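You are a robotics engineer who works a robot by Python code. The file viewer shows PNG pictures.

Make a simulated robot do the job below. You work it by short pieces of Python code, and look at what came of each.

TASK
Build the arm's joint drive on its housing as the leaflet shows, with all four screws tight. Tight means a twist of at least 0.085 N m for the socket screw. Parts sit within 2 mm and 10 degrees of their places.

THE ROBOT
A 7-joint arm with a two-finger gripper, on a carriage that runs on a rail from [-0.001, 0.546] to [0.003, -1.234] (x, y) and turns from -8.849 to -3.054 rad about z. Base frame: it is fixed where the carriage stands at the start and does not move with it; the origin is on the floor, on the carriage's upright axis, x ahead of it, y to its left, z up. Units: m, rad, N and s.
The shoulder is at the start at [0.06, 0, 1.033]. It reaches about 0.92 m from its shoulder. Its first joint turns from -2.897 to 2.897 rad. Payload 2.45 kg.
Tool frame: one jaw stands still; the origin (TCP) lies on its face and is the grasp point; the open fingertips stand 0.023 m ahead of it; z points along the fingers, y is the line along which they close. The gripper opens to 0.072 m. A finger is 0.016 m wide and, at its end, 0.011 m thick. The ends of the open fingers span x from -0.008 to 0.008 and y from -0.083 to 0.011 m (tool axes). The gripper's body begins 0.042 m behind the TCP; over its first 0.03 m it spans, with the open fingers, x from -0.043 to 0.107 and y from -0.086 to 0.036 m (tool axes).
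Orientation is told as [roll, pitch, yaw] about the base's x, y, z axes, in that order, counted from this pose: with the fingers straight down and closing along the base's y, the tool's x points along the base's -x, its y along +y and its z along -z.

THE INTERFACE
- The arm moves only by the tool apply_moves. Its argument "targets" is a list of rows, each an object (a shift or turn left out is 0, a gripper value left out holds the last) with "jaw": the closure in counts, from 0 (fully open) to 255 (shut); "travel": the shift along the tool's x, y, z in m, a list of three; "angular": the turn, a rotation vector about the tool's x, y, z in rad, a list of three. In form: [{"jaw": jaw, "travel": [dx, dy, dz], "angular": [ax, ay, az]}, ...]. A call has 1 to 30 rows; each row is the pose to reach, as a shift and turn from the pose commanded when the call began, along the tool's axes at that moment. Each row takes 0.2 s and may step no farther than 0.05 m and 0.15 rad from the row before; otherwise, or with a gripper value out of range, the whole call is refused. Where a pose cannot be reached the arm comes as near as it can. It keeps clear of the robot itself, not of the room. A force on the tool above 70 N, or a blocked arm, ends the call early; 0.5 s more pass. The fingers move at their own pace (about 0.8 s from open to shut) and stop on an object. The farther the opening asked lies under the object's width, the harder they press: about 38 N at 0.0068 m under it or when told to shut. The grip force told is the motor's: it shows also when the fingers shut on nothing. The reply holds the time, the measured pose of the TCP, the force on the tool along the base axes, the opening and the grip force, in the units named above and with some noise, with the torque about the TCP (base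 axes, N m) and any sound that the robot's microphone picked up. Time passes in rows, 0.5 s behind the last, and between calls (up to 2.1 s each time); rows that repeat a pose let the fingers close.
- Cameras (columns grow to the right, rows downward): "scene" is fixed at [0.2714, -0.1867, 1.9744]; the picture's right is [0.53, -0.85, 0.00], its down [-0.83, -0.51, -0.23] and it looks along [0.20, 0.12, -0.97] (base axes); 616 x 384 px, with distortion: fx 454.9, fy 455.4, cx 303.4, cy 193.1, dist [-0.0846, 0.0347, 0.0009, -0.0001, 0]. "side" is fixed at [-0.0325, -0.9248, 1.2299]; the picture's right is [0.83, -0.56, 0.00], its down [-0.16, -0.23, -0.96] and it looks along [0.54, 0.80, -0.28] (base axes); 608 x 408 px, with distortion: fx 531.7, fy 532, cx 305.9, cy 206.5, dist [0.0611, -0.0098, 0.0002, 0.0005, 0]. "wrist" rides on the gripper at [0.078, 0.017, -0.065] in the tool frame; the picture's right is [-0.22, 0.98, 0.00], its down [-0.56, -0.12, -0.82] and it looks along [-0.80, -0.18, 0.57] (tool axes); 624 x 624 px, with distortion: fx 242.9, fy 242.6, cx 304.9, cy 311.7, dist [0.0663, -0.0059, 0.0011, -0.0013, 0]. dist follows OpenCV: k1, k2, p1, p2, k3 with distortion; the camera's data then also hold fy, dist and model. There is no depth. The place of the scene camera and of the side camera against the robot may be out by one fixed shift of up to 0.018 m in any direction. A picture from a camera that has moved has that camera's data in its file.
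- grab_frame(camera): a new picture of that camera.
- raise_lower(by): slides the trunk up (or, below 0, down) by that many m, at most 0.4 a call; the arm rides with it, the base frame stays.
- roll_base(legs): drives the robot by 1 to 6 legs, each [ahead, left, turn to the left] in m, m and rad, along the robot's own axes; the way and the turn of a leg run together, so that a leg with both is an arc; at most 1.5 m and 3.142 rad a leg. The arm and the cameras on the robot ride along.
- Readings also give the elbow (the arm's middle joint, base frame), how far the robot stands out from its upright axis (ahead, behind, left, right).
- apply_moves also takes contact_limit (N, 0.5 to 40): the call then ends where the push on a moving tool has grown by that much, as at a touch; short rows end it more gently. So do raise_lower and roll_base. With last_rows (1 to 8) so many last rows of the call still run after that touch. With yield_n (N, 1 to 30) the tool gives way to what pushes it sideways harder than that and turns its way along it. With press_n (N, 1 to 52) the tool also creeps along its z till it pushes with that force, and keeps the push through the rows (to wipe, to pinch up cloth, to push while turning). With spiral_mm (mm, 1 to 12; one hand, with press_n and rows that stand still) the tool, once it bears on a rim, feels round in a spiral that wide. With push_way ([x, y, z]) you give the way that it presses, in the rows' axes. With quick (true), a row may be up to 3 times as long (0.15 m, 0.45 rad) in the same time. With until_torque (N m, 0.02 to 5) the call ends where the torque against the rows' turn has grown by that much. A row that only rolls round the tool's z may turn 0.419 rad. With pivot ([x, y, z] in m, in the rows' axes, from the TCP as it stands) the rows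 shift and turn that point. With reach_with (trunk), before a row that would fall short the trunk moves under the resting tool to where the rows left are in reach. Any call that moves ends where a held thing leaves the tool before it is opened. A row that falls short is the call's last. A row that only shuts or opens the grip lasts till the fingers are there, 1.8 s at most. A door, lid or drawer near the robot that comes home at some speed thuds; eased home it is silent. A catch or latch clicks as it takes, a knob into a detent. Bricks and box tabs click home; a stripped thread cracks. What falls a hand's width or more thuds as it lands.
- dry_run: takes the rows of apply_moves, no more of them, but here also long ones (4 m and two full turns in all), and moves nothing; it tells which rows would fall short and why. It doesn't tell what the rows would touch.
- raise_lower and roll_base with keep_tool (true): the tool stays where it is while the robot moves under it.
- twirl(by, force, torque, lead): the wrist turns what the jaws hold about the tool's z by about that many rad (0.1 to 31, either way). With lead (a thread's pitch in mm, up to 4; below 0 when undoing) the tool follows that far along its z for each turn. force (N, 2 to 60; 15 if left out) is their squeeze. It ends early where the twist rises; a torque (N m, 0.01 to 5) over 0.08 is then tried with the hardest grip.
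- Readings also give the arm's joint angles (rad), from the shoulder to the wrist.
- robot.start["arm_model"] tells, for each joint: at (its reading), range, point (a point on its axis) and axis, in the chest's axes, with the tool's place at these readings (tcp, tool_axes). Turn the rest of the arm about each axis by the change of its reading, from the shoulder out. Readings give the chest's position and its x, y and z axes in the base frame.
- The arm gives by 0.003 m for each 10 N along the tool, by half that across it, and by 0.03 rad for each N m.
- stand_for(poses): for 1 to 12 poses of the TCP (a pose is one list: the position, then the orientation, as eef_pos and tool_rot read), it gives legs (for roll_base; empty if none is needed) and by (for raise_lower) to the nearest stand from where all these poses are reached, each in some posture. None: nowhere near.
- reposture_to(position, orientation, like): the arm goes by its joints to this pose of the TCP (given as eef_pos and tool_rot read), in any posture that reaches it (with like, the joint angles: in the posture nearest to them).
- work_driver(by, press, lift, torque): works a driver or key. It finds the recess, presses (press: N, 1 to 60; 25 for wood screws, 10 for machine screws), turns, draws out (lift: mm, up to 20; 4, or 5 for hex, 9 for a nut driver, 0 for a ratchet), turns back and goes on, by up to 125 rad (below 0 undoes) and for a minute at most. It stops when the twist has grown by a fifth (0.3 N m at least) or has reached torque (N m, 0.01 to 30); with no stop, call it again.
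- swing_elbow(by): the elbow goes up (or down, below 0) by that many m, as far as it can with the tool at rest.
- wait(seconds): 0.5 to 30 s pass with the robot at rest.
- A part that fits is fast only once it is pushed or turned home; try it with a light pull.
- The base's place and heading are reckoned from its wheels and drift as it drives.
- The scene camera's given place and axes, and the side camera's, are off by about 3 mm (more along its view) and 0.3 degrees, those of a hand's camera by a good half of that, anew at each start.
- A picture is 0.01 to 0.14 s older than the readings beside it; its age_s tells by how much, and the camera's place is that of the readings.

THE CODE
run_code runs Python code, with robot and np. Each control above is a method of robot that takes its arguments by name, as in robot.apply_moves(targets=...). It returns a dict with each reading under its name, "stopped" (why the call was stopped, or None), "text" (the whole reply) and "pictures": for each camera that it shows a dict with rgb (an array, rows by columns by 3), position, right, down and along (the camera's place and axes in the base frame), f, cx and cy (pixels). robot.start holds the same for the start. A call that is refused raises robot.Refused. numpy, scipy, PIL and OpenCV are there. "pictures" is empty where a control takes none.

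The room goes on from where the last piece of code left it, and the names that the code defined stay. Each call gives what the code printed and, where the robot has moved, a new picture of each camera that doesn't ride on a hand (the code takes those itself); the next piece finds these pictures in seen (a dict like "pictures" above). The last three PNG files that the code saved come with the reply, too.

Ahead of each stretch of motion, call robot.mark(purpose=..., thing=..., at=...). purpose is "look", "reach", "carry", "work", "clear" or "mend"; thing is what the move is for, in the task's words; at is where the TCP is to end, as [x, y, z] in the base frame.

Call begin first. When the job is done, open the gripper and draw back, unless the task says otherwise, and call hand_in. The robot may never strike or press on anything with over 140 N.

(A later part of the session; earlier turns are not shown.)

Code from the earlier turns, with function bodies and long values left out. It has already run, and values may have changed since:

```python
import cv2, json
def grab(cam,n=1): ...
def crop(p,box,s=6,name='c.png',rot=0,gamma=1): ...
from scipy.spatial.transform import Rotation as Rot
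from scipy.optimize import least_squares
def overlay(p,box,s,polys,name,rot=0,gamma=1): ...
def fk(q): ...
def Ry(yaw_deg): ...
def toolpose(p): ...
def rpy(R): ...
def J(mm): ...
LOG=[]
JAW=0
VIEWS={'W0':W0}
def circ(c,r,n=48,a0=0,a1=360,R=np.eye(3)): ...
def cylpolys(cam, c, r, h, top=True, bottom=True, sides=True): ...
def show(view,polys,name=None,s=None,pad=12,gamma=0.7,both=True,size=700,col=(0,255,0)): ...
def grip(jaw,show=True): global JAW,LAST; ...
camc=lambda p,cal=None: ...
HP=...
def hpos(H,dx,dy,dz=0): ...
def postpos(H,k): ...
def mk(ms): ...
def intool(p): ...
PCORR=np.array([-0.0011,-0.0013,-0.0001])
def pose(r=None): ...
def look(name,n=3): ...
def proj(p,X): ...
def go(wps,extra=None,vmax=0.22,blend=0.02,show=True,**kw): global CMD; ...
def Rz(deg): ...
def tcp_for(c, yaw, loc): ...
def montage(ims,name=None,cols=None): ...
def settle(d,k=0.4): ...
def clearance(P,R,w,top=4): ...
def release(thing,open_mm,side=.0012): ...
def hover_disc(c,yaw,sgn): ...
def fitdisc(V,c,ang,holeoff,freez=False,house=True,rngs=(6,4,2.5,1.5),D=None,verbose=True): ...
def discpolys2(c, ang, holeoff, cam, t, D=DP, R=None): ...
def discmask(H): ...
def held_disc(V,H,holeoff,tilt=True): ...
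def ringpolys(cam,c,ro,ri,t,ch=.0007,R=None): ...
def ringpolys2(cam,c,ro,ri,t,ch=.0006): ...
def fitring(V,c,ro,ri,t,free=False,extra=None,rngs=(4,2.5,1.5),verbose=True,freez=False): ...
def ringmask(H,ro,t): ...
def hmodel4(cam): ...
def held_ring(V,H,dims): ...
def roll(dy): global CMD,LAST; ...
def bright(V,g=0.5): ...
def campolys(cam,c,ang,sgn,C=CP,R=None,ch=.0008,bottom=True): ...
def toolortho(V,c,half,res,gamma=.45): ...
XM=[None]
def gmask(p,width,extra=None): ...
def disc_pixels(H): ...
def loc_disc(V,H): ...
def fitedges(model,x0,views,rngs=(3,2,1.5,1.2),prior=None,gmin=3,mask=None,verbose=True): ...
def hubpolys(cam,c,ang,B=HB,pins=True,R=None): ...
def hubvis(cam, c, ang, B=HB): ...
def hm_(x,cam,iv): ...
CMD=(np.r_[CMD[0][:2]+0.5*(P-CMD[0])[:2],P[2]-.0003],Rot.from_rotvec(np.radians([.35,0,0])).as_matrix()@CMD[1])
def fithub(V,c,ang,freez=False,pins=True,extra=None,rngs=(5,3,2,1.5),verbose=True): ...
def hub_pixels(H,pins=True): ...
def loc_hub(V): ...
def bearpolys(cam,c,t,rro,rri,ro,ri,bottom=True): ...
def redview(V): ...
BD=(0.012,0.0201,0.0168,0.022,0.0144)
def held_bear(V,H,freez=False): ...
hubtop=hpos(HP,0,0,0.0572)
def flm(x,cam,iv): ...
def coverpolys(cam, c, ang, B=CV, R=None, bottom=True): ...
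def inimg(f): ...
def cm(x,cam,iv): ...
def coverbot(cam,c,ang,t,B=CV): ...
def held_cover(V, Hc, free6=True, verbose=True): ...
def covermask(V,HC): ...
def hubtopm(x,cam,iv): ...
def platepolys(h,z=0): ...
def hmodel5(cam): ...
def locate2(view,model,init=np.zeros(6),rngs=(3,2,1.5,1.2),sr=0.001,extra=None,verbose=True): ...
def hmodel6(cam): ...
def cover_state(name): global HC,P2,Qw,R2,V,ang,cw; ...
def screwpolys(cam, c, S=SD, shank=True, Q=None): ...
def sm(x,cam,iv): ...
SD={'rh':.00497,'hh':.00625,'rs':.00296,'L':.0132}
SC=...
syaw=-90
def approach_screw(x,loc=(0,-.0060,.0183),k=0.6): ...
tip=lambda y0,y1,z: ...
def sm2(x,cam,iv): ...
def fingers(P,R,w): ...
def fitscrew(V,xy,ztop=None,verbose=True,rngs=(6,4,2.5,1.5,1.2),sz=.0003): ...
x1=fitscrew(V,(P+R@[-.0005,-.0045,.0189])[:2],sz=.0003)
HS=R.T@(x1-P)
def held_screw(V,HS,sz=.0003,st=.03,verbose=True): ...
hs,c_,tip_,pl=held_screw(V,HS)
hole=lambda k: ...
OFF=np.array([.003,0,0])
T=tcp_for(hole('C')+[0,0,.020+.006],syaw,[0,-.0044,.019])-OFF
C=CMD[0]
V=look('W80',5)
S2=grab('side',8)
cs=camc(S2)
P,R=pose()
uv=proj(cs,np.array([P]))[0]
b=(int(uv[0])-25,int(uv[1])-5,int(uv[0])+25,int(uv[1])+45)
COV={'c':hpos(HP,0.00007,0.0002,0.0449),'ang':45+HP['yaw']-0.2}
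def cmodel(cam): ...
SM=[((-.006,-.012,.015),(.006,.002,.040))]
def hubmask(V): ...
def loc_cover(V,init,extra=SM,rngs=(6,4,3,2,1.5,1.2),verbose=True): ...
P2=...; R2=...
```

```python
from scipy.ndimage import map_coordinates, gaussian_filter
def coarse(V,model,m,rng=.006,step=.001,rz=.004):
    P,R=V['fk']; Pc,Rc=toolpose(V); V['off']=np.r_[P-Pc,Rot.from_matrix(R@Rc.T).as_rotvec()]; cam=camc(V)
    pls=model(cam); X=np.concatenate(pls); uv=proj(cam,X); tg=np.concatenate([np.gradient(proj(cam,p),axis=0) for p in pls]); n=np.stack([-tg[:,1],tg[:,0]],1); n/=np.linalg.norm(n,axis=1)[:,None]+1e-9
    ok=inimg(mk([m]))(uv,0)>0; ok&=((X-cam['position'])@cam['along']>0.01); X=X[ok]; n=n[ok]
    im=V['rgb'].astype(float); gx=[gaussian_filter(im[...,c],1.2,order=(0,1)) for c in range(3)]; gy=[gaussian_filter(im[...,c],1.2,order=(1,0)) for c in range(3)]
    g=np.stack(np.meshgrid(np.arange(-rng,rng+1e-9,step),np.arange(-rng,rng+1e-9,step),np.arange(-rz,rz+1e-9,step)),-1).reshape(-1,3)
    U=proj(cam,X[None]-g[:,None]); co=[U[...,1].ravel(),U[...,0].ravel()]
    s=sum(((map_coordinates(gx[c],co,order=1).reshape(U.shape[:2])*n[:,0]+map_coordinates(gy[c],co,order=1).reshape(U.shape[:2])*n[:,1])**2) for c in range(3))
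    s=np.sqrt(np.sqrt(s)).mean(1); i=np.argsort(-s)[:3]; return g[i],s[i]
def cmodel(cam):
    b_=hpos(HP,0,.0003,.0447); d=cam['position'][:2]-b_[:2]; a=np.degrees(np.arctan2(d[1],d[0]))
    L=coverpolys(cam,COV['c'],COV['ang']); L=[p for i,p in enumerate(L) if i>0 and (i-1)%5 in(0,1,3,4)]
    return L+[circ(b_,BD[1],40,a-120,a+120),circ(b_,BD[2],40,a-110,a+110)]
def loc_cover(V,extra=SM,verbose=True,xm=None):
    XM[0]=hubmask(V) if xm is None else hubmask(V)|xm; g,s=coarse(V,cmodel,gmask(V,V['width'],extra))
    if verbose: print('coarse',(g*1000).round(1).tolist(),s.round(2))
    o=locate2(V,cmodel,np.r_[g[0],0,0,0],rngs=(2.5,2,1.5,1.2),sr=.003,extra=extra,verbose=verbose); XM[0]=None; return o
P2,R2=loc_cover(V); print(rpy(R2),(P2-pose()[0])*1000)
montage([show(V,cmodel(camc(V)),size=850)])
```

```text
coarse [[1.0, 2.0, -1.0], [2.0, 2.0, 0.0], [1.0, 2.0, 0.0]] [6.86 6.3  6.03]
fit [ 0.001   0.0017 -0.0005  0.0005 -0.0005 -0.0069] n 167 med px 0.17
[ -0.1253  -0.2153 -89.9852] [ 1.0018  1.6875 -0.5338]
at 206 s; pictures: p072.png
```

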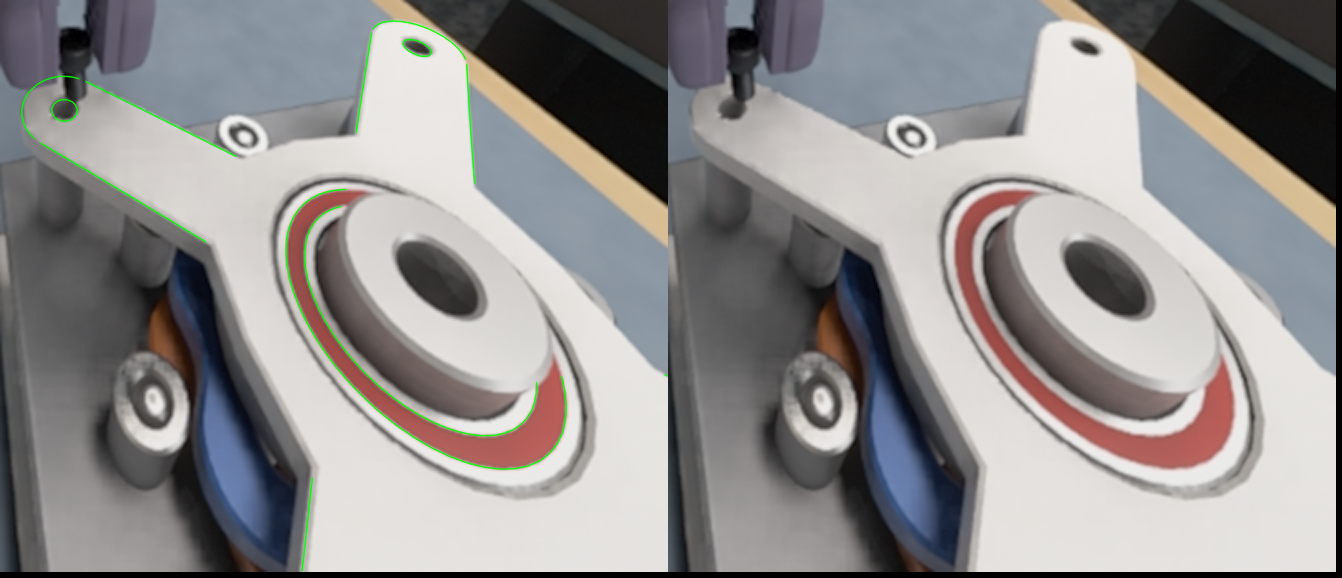

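```python
def heldpolys(cam,c,Q,S=SD):
    cl={'position':Q.T@(cam['position']-c)}; dd=cl['position']; a=np.degrees(np.arctan2(dd[1],dd[0])); z=np.zeros(3)
    o=[circ(z-[0,0,.0003],S['rh']-.0001,10,a+155,a+205),circ(z-[0,0,S['hh']-.0001],S['rh']-.0001,20,a-45,a+70)]
    hid=np.sqrt(S['rh']**2-S['rs']**2)*abs(dd[2])/np.hypot(dd[0],dd[1]); top=S['hh']+hid+.0005
    o+=cylpolys(cl,z-[0,0,top],S['rs'],S['hh']+S['L']-top-.0003,top=False)
    return [c+p@Q.T for p in o]
def held_screw(V,x0,sz=.0003,sy=.0003,verbose=True):
    # x: head top centre in tool, lean of the tip in tool x and y (rad)
    P,R=intool(V); x0=np.array(x0,float)
    def fr(x):
        up=-np.array([x[3],x[4],1.]); up/=np.linalg.norm(up); e1=np.cross([0,1,0],up); e1/=np.linalg.norm(e1); return P+R@x[:3],R@np.stack([e1,np.cross(up,e1),up],1)
    f=lambda x,cam,iv:heldpolys(cam,*fr(x))
    x=fitedges(f,x0,[V],rngs=(3,2,1.5,1.2),gmin=2,prior=lambda y:np.r_[(y[2]-x0[2])/sz,(y[1]+y[4]*.002+.0043)/sy,y[3]/.02,y[4]/.2],verbose=verbose)
    c,Q=fr(x); return x,c,c-Q[:,2]*.020,f(x,camc(V),0)
for sz in(.0003,.003):
    hs,c_,tip_,pl=held_screw(V,[0,-.0042,.019,0,-.1],sz=sz); print((hs[:3]*1000).round(2),np.degrees(hs[3:]).round(1),'tip - hole',((tip_-hole('C'))*1000).round(2))
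hs,c_,tip_,pl=held_screw(V,[0,-.0042,.019,0,-.1])
hc=min([COV['c']+Rz(COV['ang']+90*k)@[.0735,0,0] for k in range(4)],key=lambda h:np.linalg.norm(h-tip_))
a=show(V,pl+[circ(hc,.0033)],size=600,gamma=.6,pad=12)
cs=camc(S2); b_=overlay(cs,b,12,[(p,(0,255,0)) for p in screwpolys(cs,c_,Q=Rot.from_rotvec(np.cross([0,0,1],(c_-tip_)/.02)).as_matrix())+cylpolys(cs,postpos(HP,'C'),.007,.03,top=False)+[circ(hc,.011),circ(hc,.0033)]+fingers(*intool(V),.0085)],None,gamma=.7)
montage([a,b_])
```

```text
fit [-0.0006 -0.0042  0.019   0.0003 -0.0876] n 79 med px 0.11
[-0.62 -4.15 19.03] [ 0. -5.] tip - hole [-3.23 -0.22  4.74]
fit [-0.0008 -0.0042  0.0193  0.0018 -0.0892] n 79 med px 0.1
[-0.84 -4.18 19.27] [ 0.1 -5.1] tip - hole [-3.29 -0.41  4.5 ]
fit [-0.0006 -0.0042  0.019   0.0003 -0.0876] n 79 med px 0.11
at 206 s; pictures: p073.png
```

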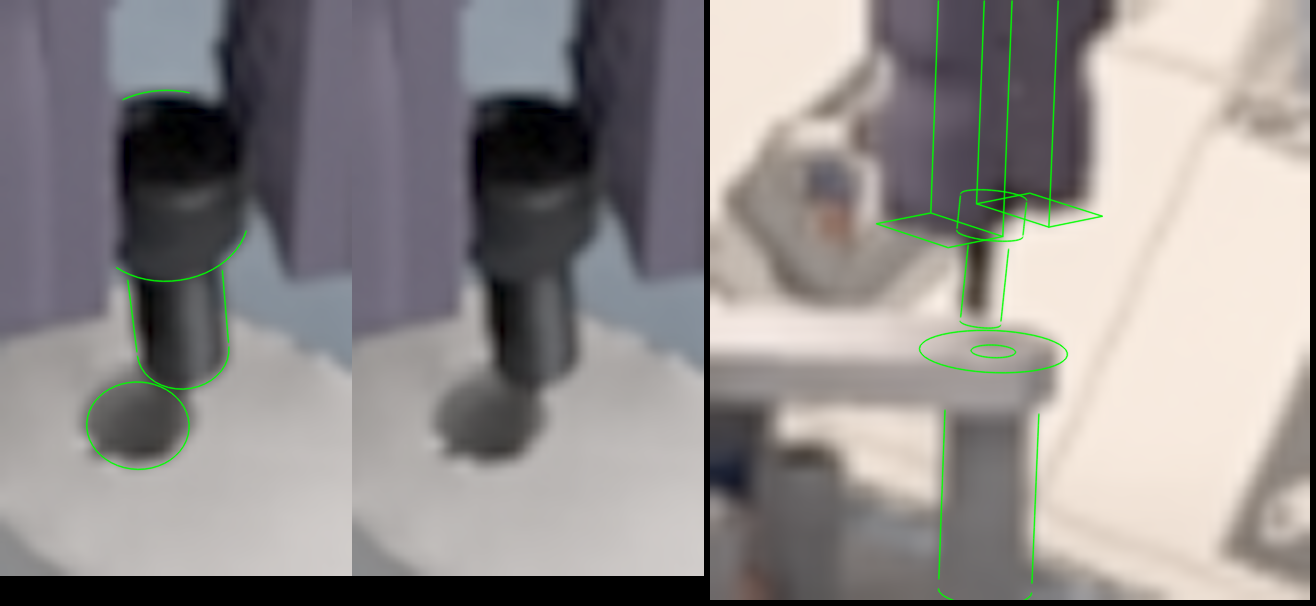

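```python
def tipmove(tip,head,target,v=.015,k=0.8):
    # turn the hand about the screw's tip till the screw is upright, and bring the tip to target
    P,R=intool(V); C,Rc=CMD; a=(tip-head)/np.linalg.norm(tip-head); rv=np.cross(a,[0,0,-1]); Q=Rot.from_rotvec(rv).as_matrix()
    d=target+Q@(P-tip)-P; return C+settle(d,k),Q@Rc
pn,Rn=tipmove(tip_,c_,hole('C')+[0,0,.002]); print((pn-CMD[0])*1000,rpy(Rn))
r=go([{'p':pn,'R':Rn,'v':.012}])
def screw_state(name,k,n=5):
    global V,P2,R2,hs,c_,tip_,hc
    V=look(name,n); P2,R2=loc_cover(V); hs,c_,tip_,pl=held_screw(V,hs)
    hc=min([COV['c']+Rz(COV['ang']+90*i)@[.0735,0,0] for i in range(4)],key=lambda h:np.linalg.norm(h-tip_))
    print('in tool',(hs[:3]*1000).round(2),np.degrees(hs[3:]).round(1),'| tip - hole',((tip_-hc)*1000).round(2),'head - hole',((c_-hc)*1000).round(2),'| true-fk',((P2-pose()[0])*1000).round(1))
    return show(V,pl+[circ(hc,.0033)],size=600,gamma=.6,pad=12)
montage([screw_state('W81','C')])
```

```text
[-0.2037 -0.1449 -2.3628] [  5.1242   0.199  -89.9911]
2 rows t=207.0 F=[-0.2, -0.5, 0.1] T=[0.02, -0.02, 0.01] w=0.0085 gf=23.0 stop=None | at [ 0.594  -0.245   0.9872] [  4.59  -0.01 -89.85] err mm [-0.32  0.52 -0.59]
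coarse [[1.0, 1.0, -2.0], [2.0, 1.0, 0.0], [2.0, 1.0, -1.0]] [6.22 5.89 5.84]
fit [ 0.0014  0.0009 -0.0006  0.0001 -0.0012 -0.0084] n 176 med px 0.14
fit [-0.0006 -0.0041  0.019   0.0033 -0.0853] n 77 med px 0.11
in tool [-0.61 -4.14 19.02] [ 0.2 -4.9] | tip - hole [-0.28  0.67  2.1 ] head - hole [-0.2   0.61 22.1 ] | true-fk [ 1.4  0.9 -0.6]
at 207 s; pictures: scene, side, p074.png
```

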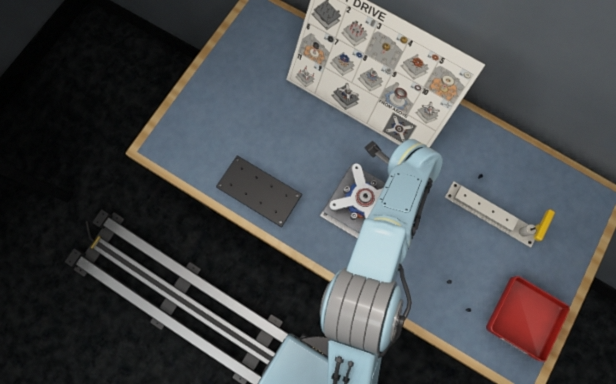

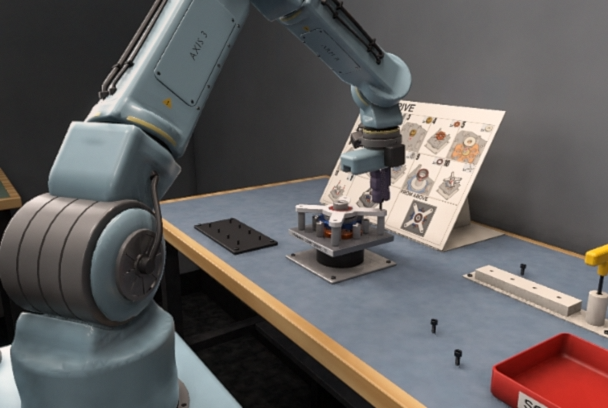

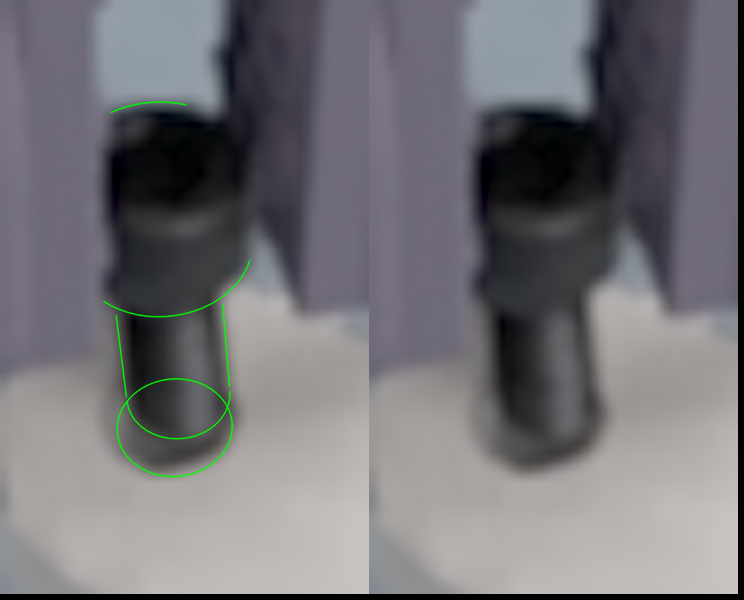

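```python
def insert(k,limit=4,depth=.0105):
    d=(hc+hole(k))/2-tip_; C=CMD[0]; gap=-d[2]; l=np.array([d[0],d[1],0])
    return go([{'p':C+l+[0,0,-gap*.3],'v':.006,'b':.0003},{'p':C+l+[0,0,-gap-.002],'v':.008,'b':.0003},{'p':C+l+[0,0,-gap-depth],'v':.010}],contact_limit=limit)
r=insert('C')
montage([screw_state('W82','C')])
```

```text
8 rows t=208.9 F=[0.1, 1.2, 2.5] T=[-0.01, 0.03, 0.0] w=0.0085 gf=23.6 stop=None | at [ 0.5948 -0.2469  0.9749] [  4.93   0.01 -89.82] err mm [ 0.2  -0.73 -0.25]
coarse [[1.0, 2.0, -1.0], [2.0, 2.0, 1.0], [2.0, 2.0, 0.0]] [6.53 6.41 6.37]
fit [ 0.001   0.0014  0.      0.     -0.0015 -0.0114] n 153 med px 0.18
fit [-0.0005 -0.0041  0.019   0.0022 -0.0986] n 53 med px 0.16
in tool [-0.47 -4.13 19.02] [ 0.1 -5.6] | tip - hole [ 0.26 -0.64 -9.53] head - hole [ 0.48 -0.69 10.47] | true-fk [1.  1.4 0. ]
at 209 s; pictures: scene, side, p075.png
```

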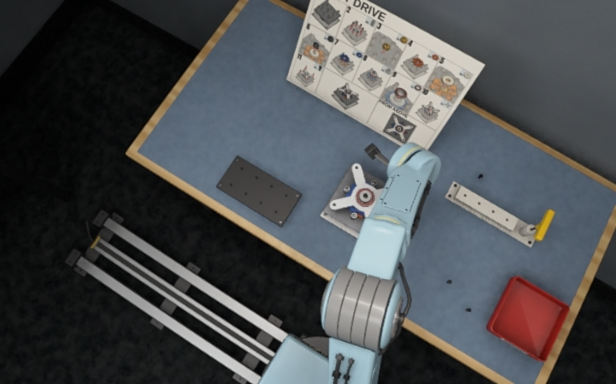

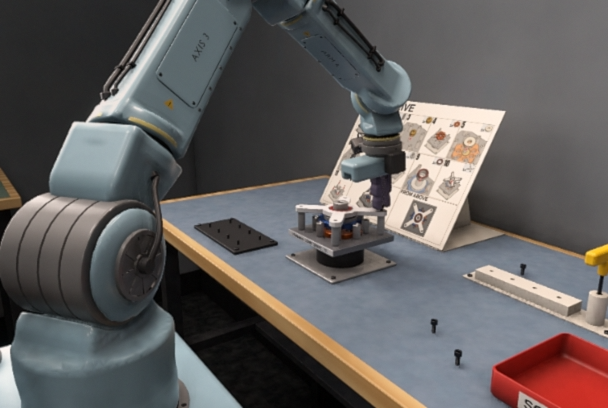

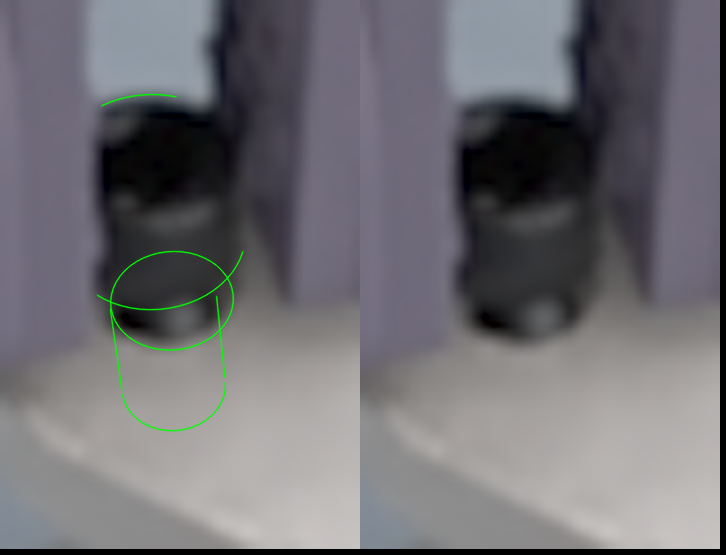

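```python
P,R=intool(V); C,Rc=CMD; piv=c_-[0,0,.002]; Rn=Ry(-90); Q=Rn@Rc.T
d=piv+np.array([-.0003,.0005,0])+Q@(P-piv)-P; print(d*1000)
robot.mark(purpose='work',thing='socket screw',at=(C+d-[0,0,.004]).round(4).tolist())
r=go([{'p':C+d,'R':Rn,'v':.01}])
hs[4]=-.03
a=screw_state('W83','C')
montage([a])
```

```text
[ 1.5931  0.5736 -0.306 ]
1 rows t=209.5 F=[0.3, 0.4, 1.8] T=[0.05, -0.02, -0.02] w=0.0085 gf=23.2 stop=None | at [ 0.5967 -0.2472  0.9749] [ -0.37  -0.5  -89.95] err mm [ 0.43 -1.56  0.06]
coarse [[1.0, 2.0, -1.0], [2.0, 2.0, 0.0], [1.0, 2.0, -2.0]] [6.5  6.01 6.  ]
fit [ 0.0012  0.0018 -0.0003 -0.0001 -0.0028 -0.0106] n 148 med px 0.2
fit [-0.0005 -0.0042  0.019   0.0046 -0.053 ] n 47 med px 0.23
in tool [-0.46 -4.23 19.03] [ 0.3 -3. ] | tip - hole [-0.52 -0.78 -9.54] head - hole [ 0.61 -0.7  10.43] | true-fk [ 1.2  1.8 -0.3]
at 209 s; pictures: scene, side, p076.png
```

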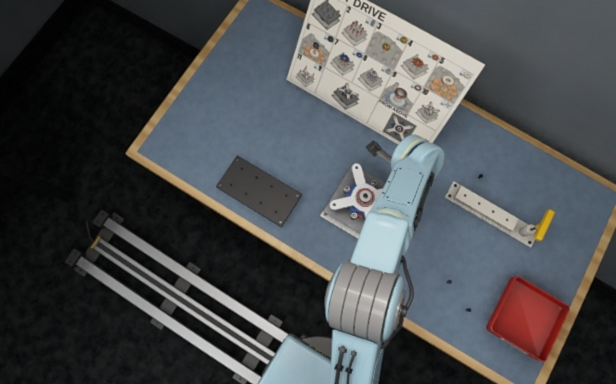

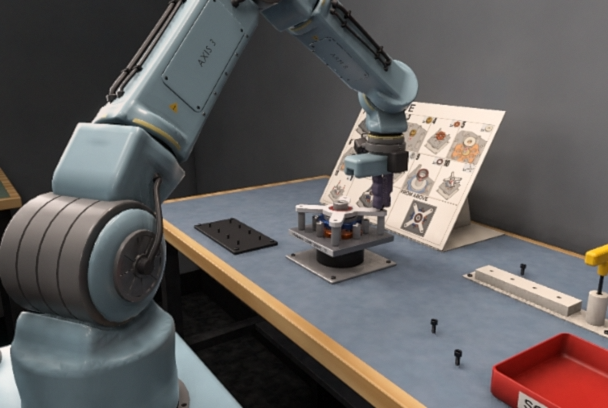

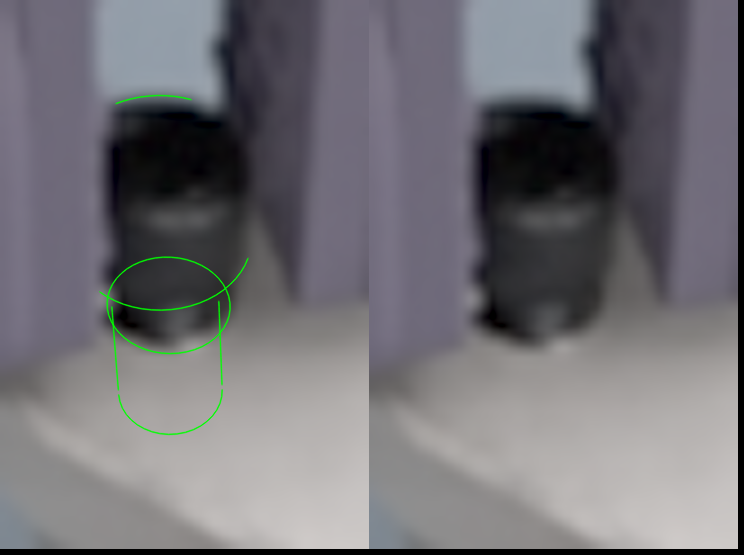

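```python
def after(r):
    global LAST,JAW,CMD
    LAST=r; LOG.append(r['text']); JAW=J(r['width']*1000); CMD=pose(); print(r['text'])
r=robot.twirl(by=9.4,force=15,torque=0.12,lead=1.0); after(r)
V=look('W84',5); print(pose()[0],rpy(pose()[1]))
montage([crop(V,(0,0,624,624),1,None,rot=2),crop(V,(255,205,335,285),8,None,rot=2,gamma=.6)])
```

```text
time_s: 234.7
eef_pos: [0.5891, -0.2478, 0.9738]
tool_rot: [0.032, 0.003, 1.752]
ft_force: [1.3, -1.5, -0.2]
ft_torque: [0.01, -0.01, -0.02]
width: 0.0088
finger_force: 37.9
joint angles: [-0.977, 1.518, -1.847, 1.562, 0.597, 2.379, 3.032]
elbow: [0.318, -0.1023, 1.0663]
trunk travel left (down, up): [-0.516, 0.074]
robot x, y, heading: [0.0023, -0.4198, 0.004]
stands out: [0.673, 0.228, 1.175, 1.026]
chest position: [0.0011, -0.4195, 1.0339]
chest axes: [[1.0, 0.0038, -0.0002], [-0.0038, 1.0, 0.0], [0.0002, 0.0, 1.0]]
fingers rolled: 3.718
strokes: 5
stopped: the arm has no room for the strokes
[ 0.5892 -0.2494  0.9744] [  1.8482   0.211  100.4368]
at 235 s; pictures: scene, side, p077.png
```

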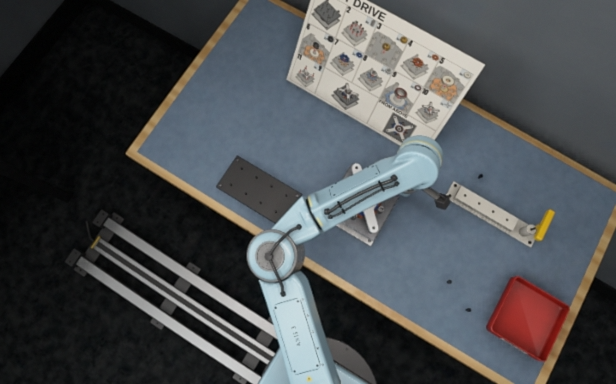

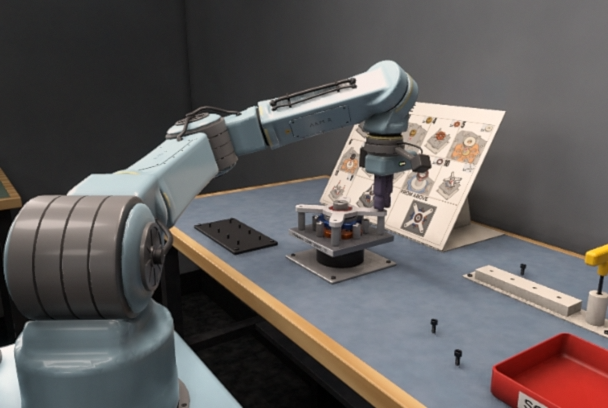

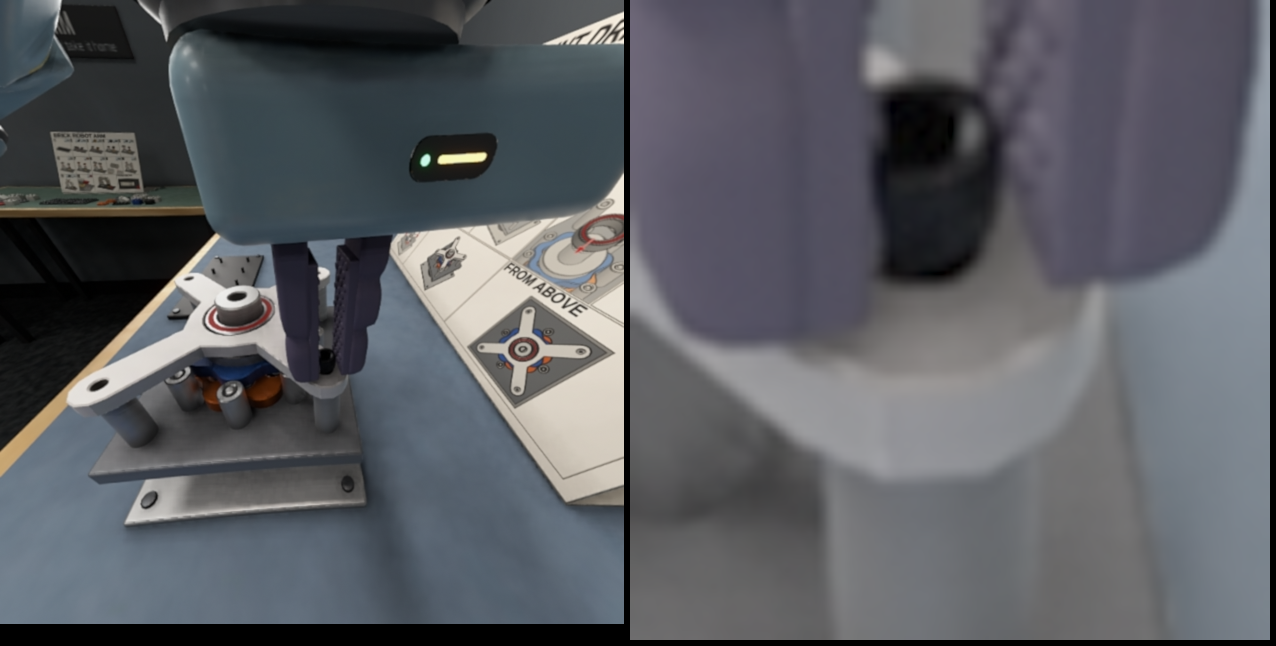

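```python
for j in robot.start['arm_model']['joints'] if isinstance(robot.start['arm_model'],dict) and 'joints' in robot.start['arm_model'] else [robot.start['arm_model']]: print(j if not isinstance(j,dict) else {k:j[k] for k in j if k in('at','range')})
P2,R2=loc_cover(V); print(rpy(R2),(P2-pose()[0])*1000)
hs=np.array([-.0005,-.0043,.019,0,0]); hs,c_,tip_,pl=held_screw(V,hs); hc=COV['c']+Rz(COV['ang']-90)@[.0735,0,0]
print('in tool',(hs[:3]*1000).round(2),np.degrees(hs[3:]).round(1),'head - hole',((c_-hc)*1000).round(2))
S2=grab('side',8); cs=camc(S2); uv=proj(cs,np.array([hc]))[0]; b=(int(uv[0])-25,int(uv[1])-30,int(uv[0])+25,int(uv[1])+20)
montage([show(V,cmodel(camc(V))+hmodel5(camc(V)),size=850),np.hstack([crop(cs,b,12,None,gamma=.7)])],cols=1)
```

```text
{'at': [0.97128, 0.14923, -0.11659, 1.8305, -0.36984, 1.37392, -1.48353], 'range': [[-2.86234, 2.86234], [-1.46608, 2.05949], [-2.56563, 2.56563], [0.03491, 2.56563], [-2.86234, 2.86234], [-2.86234, 2.86234], [-3.00197, 3.00197]]}
coarse [[0.0, 3.0, -2.0], [1.0, 2.0, -1.0], [1.0, 1.0, -1.0]] [5.97 5.96 5.84]
fit [ 0.0006  0.0019 -0.001  -0.0029 -0.0004 -0.0062] n 195 med px 0.31
[  1.8549   0.3805 100.0821] [ 0.5582  1.9467 -0.9714]
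fit [-0.0009 -0.0042  0.019  -0.0043  0.0236] n 51 med px 0.28
in tool [-0.89 -4.22 19.04] [-0.2  1.4] head - hole [ 0.26 -0.78  9.07]
at 235 s; pictures: p078.png
```

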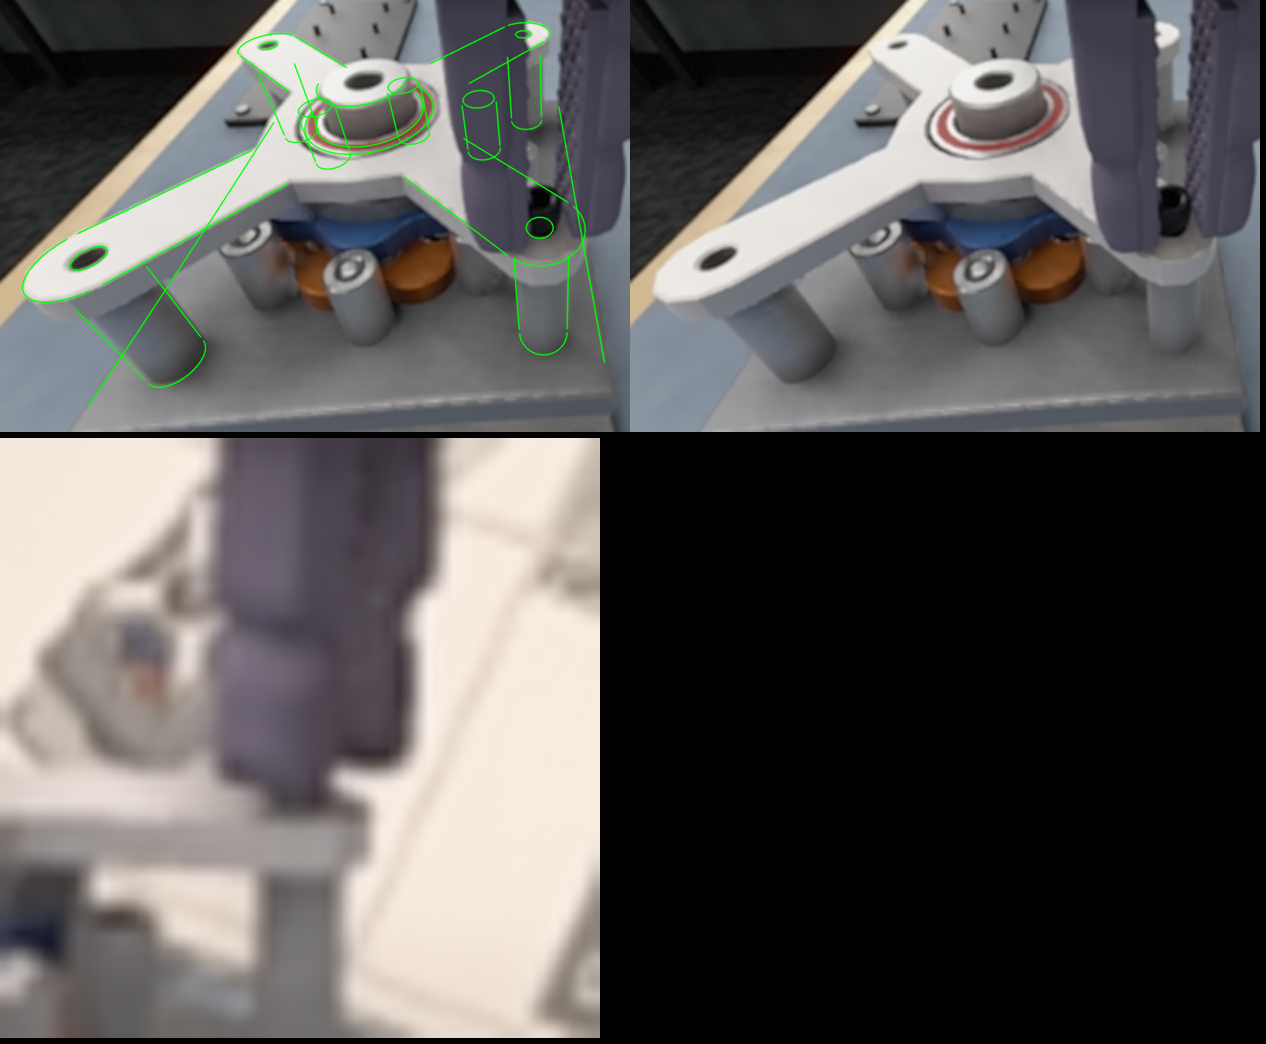

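```python
P0=pose()[0]; e0=LAST['eef_pos']
robot.mark(purpose='work',thing='socket screw',at=(P0+[0,0,.001]).round(4).tolist())
r=robot.apply_moves(targets=[{'travel':[0,0,-.0006*i]} for i in (1,2,3)],contact_limit=4); LAST=r; LOG.append(r['text']); CMD=pose()
print(r['text']); print((pose()[0]-P0)*1000,rpy(pose()[1]))
V=look('W85',5); P2,R2=loc_cover(V); hs,c_,tip_,pl=held_screw(V,hs)
print('in tool',(hs[:3]*1000).round(2),np.degrees(hs[3:]).round(1),'head - hole',((c_-hc)*1000).round(2))
montage([crop(VIEWS['W84'],(255,205,335,285),8,None,rot=2,gamma=.6),crop(V,(255,205,335,285),8,None,rot=2,gamma=.6)])
```

```text
time_s: 235.7
eef_pos: [0.5891, -0.2479, 0.9738]
tool_rot: [0.032, 0.004, 1.759]
ft_force: [-0.1, -0.2, -0.1]
ft_torque: [0.01, 0.02, -0.01]
width: 0.0088
finger_force: 37.9
joint angles: [-0.974, 1.524, -1.862, 1.557, 0.583, 2.409, 3.007]
elbow: [0.3195, -0.1046, 1.0577]
joints allow a turn about the tool's z of: [0.349, -6.283]
trunk travel left (down, up): [-0.513, 0.077]
robot x, y, heading: [0.0023, -0.4198, 0.004]
stands out: [0.673, 0.228, 1.175, 1.026]
chest position: [0.0019, -0.4189, 1.0309]
chest axes: [[1.0, 0.0039, 0.0], [-0.0039, 1.0, 0.0], [0.0, 0.0, 1.0]]
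stopped in row 2: the force on the tool changed by as much as was asked; the commanded pose now lies on the row's line, as far along as the tool got
[ 0.9331  1.805  -0.3049] [  1.874    0.1793 100.8032]
coarse [[0.0, 1.0, -1.0], [0.0, 0.0, -1.0], [1.0, 0.0, 0.0]] [5.87 5.82 5.76]
fit [-0.0003  0.0003 -0.0008 -0.0026  0.0008 -0.0075] n 198 med px 0.36
fit [-0.0024 -0.0044  0.019   0.0017 -0.0101] n 54 med px 0.34
in tool [-2.39 -4.43 18.97] [ 0.1 -0.6] head - hole [0.25 0.97 8.94]
at 236 s; pictures: scene, side, p079.png
```

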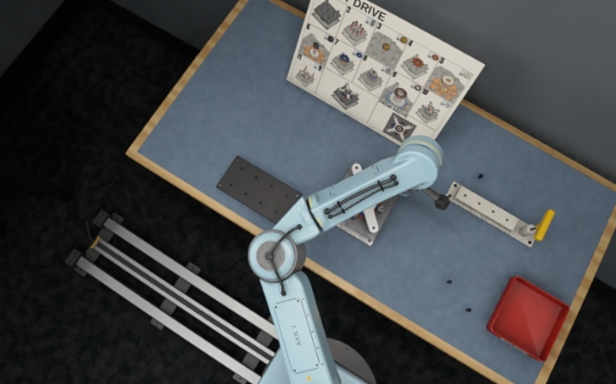

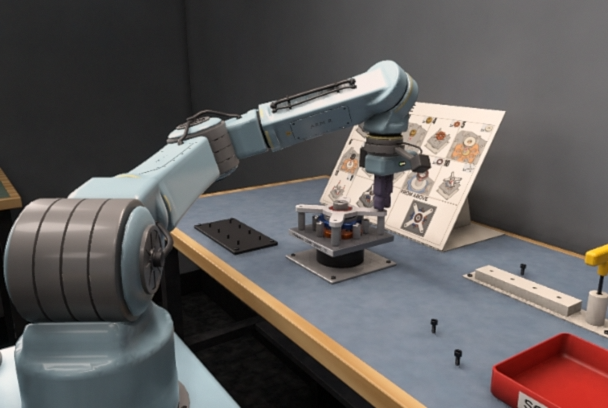

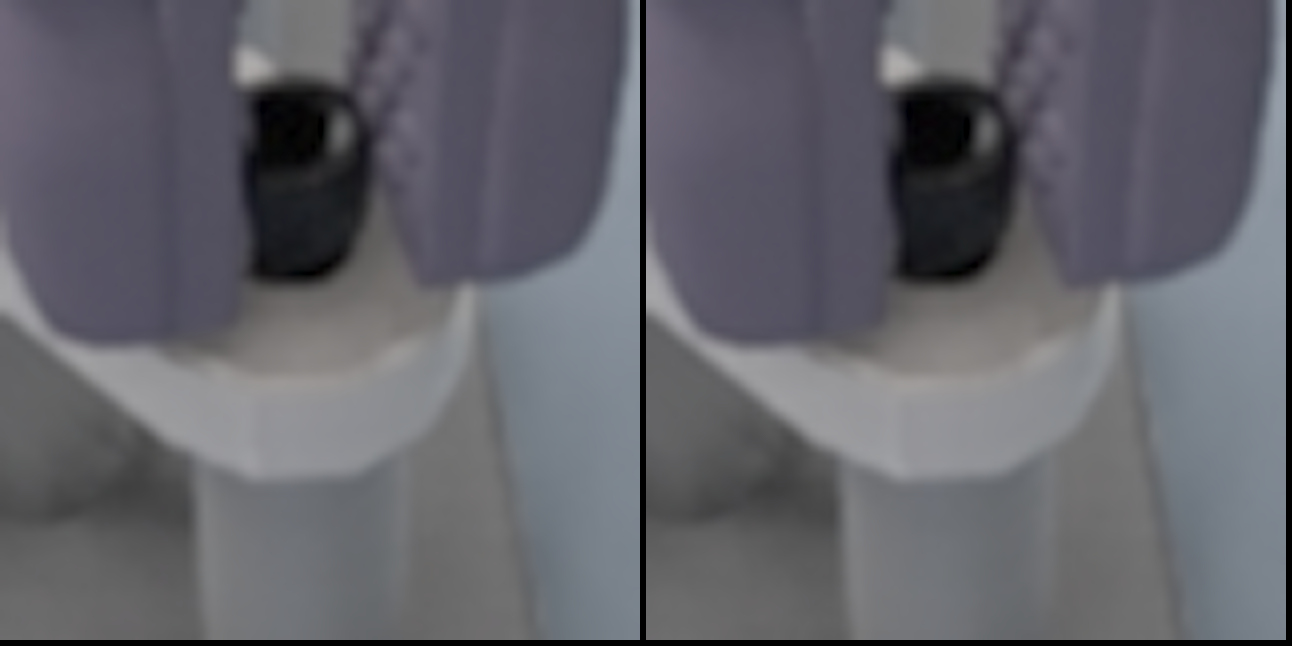

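```python
def fkw(q,r=None):
    r=r or LAST; p,R,o=fk(np.array(q)); A=np.array(r['chest axes']).T; return np.array(r['chest position'])+A@p+PCORR,A@R
def ik(P,R,like,w=0.003):
    f=lambda q:np.r_[(fkw(q)[0]-P),0.3*Rot.from_matrix(fkw(q)[1]@R.T).as_rotvec(),w*(q-like)]
    return least_squares(f,np.array(like,float)).x
q0=np.array(LAST['joint angles']); P,R=pose()
qa=ik(P+[0,0,.05],R,q0); 
Tn=tcp_for([*SC['sc3'],0.96],-90,[0,-.008,0]); like=np.array([-0.15,0.55,-0.05,1.9,0.05,0.75,1.3]); qb=ik(Tn,Ry(-90),like); print(qa.round(2),qb.round(2))
for s in np.linspace(0,1,11):
    p,R_=fkw(qa+(qb-qa)*s); print(round(s,1),p.round(3),'tilt',np.degrees(np.arccos(-R_[2,2])).round(1),'yaw',rpy(R_)[2].round(0),np.round(fk(qa+(qb-qa)*s)[2][3],3) if len(fk(qa)[2])>3 else '')
```

```text
[-0.97  1.42 -1.86  1.5   0.47  2.43  3.01] [ 0.01  0.47 -0.16  2.03 -0.08  0.76  1.14]
0.0 [ 0.59  -0.248  1.024] tilt 1.9 yaw 101.0 [0.317 0.308 0.074]
0.1 [ 0.584 -0.324  1.005] tilt 7.8 yaw 110.0 [0.342 0.275 0.105]
0.2 [ 0.568 -0.385  0.984] tilt 13.5 yaw 120.0 [0.361 0.239 0.136]
0.3 [ 0.547 -0.431  0.964] tilt 18.4 yaw 133.0 [0.373 0.202 0.165]
0.4 [ 0.525 -0.463  0.946] tilt 21.9 yaw 149.0 [0.378 0.165 0.194]
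0.5 [ 0.506 -0.483  0.933] tilt 23.7 yaw 168.0 [0.377 0.128 0.223]
0.6 [ 0.492 -0.495  0.924] tilt 23.4 yaw -171.0 [0.368 0.093 0.25 ]
0.7 [ 0.485 -0.498  0.922] tilt 20.7 yaw -151.0 [0.354 0.061 0.276]
0.8 [ 0.484 -0.496  0.926] tilt 15.8 yaw -131.0 [0.333 0.033 0.301]
0.9 [ 0.49  -0.489  0.939] tilt 8.8 yaw -111.0 [0.307 0.009 0.324]
code141:11: RuntimeWarning: invalid value encountered in arccos
  p,R_=fkw(qa+(qb-qa)*s); print(round(s,1),p.round(3),'tilt',np.degrees(np.arccos(-R_[2,2])).round(1),'yaw',rpy(R_)[2].round(0),np.round(fk(qa+(qb-qa)*s)[2][3],3) if len(fk(qa)[2])>3 else '')
1.0 [ 0.499 -0.476  0.96 ] tilt nan yaw -90.0 [ 0.276 -0.008  0.345]
at 236 s; pictures: none, as the robot has not moved
```

```python
JAW=255
S=release('socket screw',20,side=.002)
r=go([{'p':S+[0,0,.002],'v':.03,'b':.001},{'p':S+[0,0,.045],'v':.10}])
V=look('W86',5)
SC['sc3']=np.array([.4897,-.4755]); SC['sc4']=np.array([.4548,-.5470])
Tn=tcp_for([*SC['sc3'],0.97],-90,[0,-.009,0])-[.001,.0015,0]
robot.mark(purpose='reach',thing='socket screw',at=[round(Tn[0]-.003,4),round(Tn[1],4),0.879])
qb=ik(Tn,Ry(-90),like)
r=robot.reposture_to(position=Tn.tolist(),orientation=[0,0,-np.pi/2],like=qb.tolist()); LAST=r; LOG.append(r['text']); print(r['text']); CMD=(Tn,Ry(-90)); print(pose()[0]-Tn,rpy(pose()[1]))
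P2,R2=loc_cover(V,extra=None); 
def fitstand(V,hc,h=.010):
    m=gmask(V,V['width']); f=lambda x,cam,iv:screwpolys(cam,hc+[x[1],x[2],x[0]],shank=False)
    x=fitedges(f,[h,0,0],[V],mask=mk([m]),rngs=(4,2.5,1.5,1.2),gmin=2,prior=lambda y:y[1:]/.00005); return x,f(x,camc(V),0)
x,pl=fitstand(V,hole('C')); print('head top over cover mm',x*1000)
montage([show(V,pl,size=500,gamma=.6,pad=15)])
```

```text
4 rows t=237.3 F=[0.2, 0.9, 0.2] T=[-0.01, 0.01, 0.02] w=0.0195 gf=0.1 stop=None | at [ 0.5878 -0.2494  1.0206] [  1.8    0.2  100.65] err mm [-0.45 -1.43  1.47]
time_s: 241.7
eef_pos: [0.4977, -0.4774, 0.9701]
tool_rot: [-0.002, -0.002, -1.572]
ft_force: [-0.3, 0.8, -0.3]
ft_torque: [-0.03, 0.01, 0.01]
width: 0.0195
finger_force: 0.1
joint angles: [-0.01, 0.447, -0.187, 2.023, -0.084, 0.794, 1.117]
elbow: [0.269, -0.4227, 1.379]
trunk travel left (down, up): [-0.513, 0.077]
robot x, y, heading: [0.0023, -0.4198, 0.004]
stands out: [0.557, 0.228, 1.175, 1.026]
chest position: [0.0003, -0.419, 1.0297]
chest axes: [[1.0, 0.0039, 0.0], [-0.0039, 1.0, 0.0], [0.0, 0.0, 1.0]]
[-0.0017 -0.0019  0.0002] [ -0.0643  -0.1742 -90.1908]
coarse [[0.0, 1.0, -1.0], [0.0, 0.0, 0.0], [-1.0, 2.0, -2.0]] [6.12 6.11 5.94]
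fit [-0.0003  0.0008 -0.0008 -0.0024  0.0012 -0.0076] n 260 med px 0.2
fit [ 0.0092  0.     -0.    ] n 72 med px 0.33
head top over cover mm [ 9.2383  0.0145 -0.0007]
at 242 s; pictures: scene, side, p080.png
```

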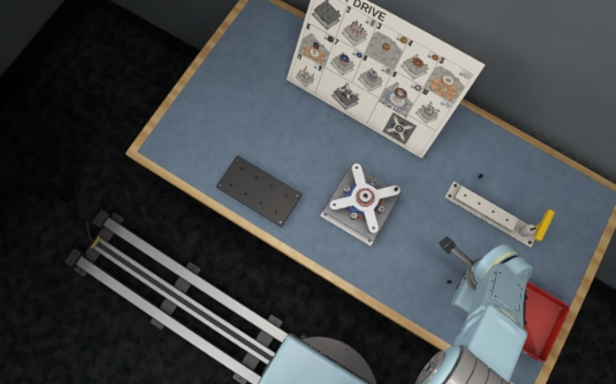

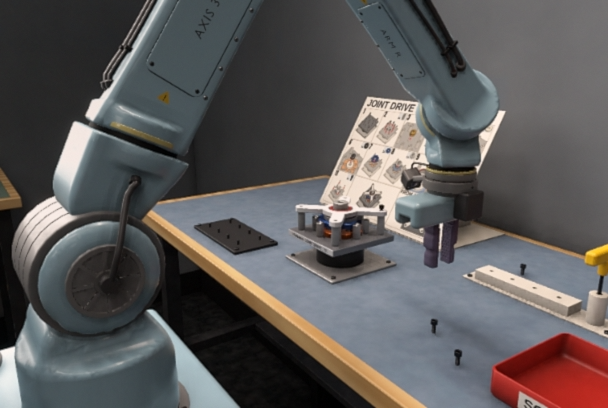

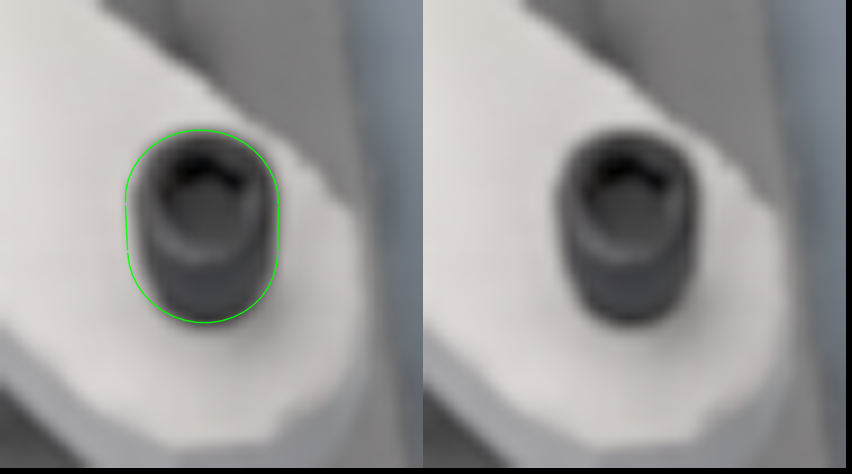

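```python
Va=look('W87'); xa=fitscrew(Va,SC['sc3']-[.001,.0015]); P,R=pose(); print('in tool',(R.T@(xa-P)*1000).round(2))
d=xa-R@[0,-.0075,.030]-P; C=CMD[0]; d=settle(d,.8); print(d*1000)
r=go([{'p':C+d+[0,0,.02],'v':.15,'b':.008},{'p':C+d,'v':.04}])
V=look('W88'); x=fitscrew(V,xa[:2]); P,R=pose(); print('in tool',(R.T@(x-P)*1000).round(2),LAST['eef_pos'])
ms=[gmask(v,v['width']) for v in (Va,V)]
x2=fitedges(lambda x,cam,iv:screwpolys(cam,x),x,[Va,V],mask=mk(ms),gmin=2); print('two-view in tool',(R.T@(x2-P)*1000).round(2))
montage([show(V,screwpolys(camc(V),x),size=500,gamma=.5,pad=25)])
```

```text
fit [ 0.4893 -0.4755  0.8607] n 120 med px 0.23
in tool [  3.72  -6.59 109.52]
[  0.4856   3.0917 -79.5278]
7 rows t=243.5 F=[0.9, -0.2, -1.1] T=[0.01, 0.02, 0.02] w=0.0195 gf=0.0 stop=None | at [ 0.4961 -0.4749  0.8896] [ -0.14  -0.18 -90.12] err mm [-2.1  -1.02 -0.91]
fit [ 0.489  -0.475   0.8606] n 93 med px 0.26
in tool [ 0.05 -7.05 28.97] [0.4975, -0.4734, 0.8893]
fit [ 0.4885 -0.4768  0.8583] n 223 med px 0.42
two-view in tool [-1.82 -7.52 31.27]
at 244 s; pictures: scene, side, p081.png
```

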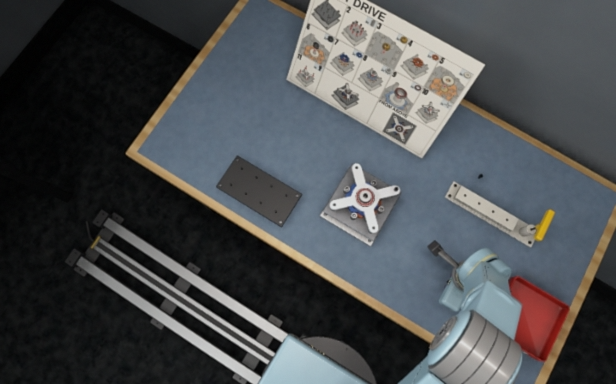

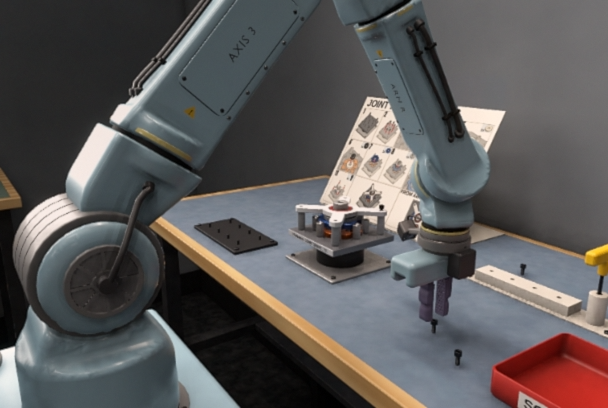

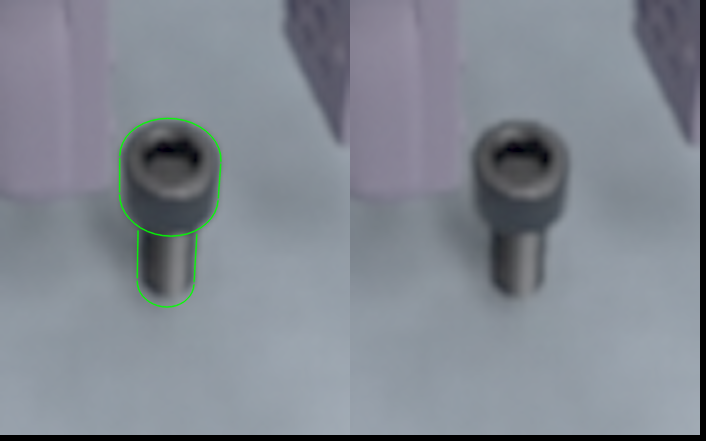

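```python
C,Rc=CMD; dz=28.97e-3-.0185
r=go([{'p':C+Rc@[0,0,dz*.85],'v':.02,'b':.001},{'p':C+Rc@[-.0002,-.0014,dz],'v':.008}],contact_limit=4)
V=look('W89'); x=fitscrew(V,x[:2],rngs=(4,2.5,1.5,1.2)); P,R=pose(); print('in tool',(R.T@(x-P)*1000).round(2),LAST['eef_pos'])
montage([show(V,screwpolys(camc(V),x),size=500,gamma=.5,pad=25)])
```

```text
4 rows t=244.8 F=[-0.3, 0.3, -0.4] T=[0.0, 0.01, -0.01] w=0.0195 gf=0.1 stop=None | at [ 0.4953 -0.4756  0.8801] [ -0.16  -0.16 -90.07] err mm [-1.48 -1.47  0.11]
fit [ 0.4896 -0.4745  0.8606] n 86 med px 0.27
in tool [ 1.08 -5.68 19.51] [0.495, -0.4741, 0.8806]
at 245 s; pictures: scene, side, p082.png
```

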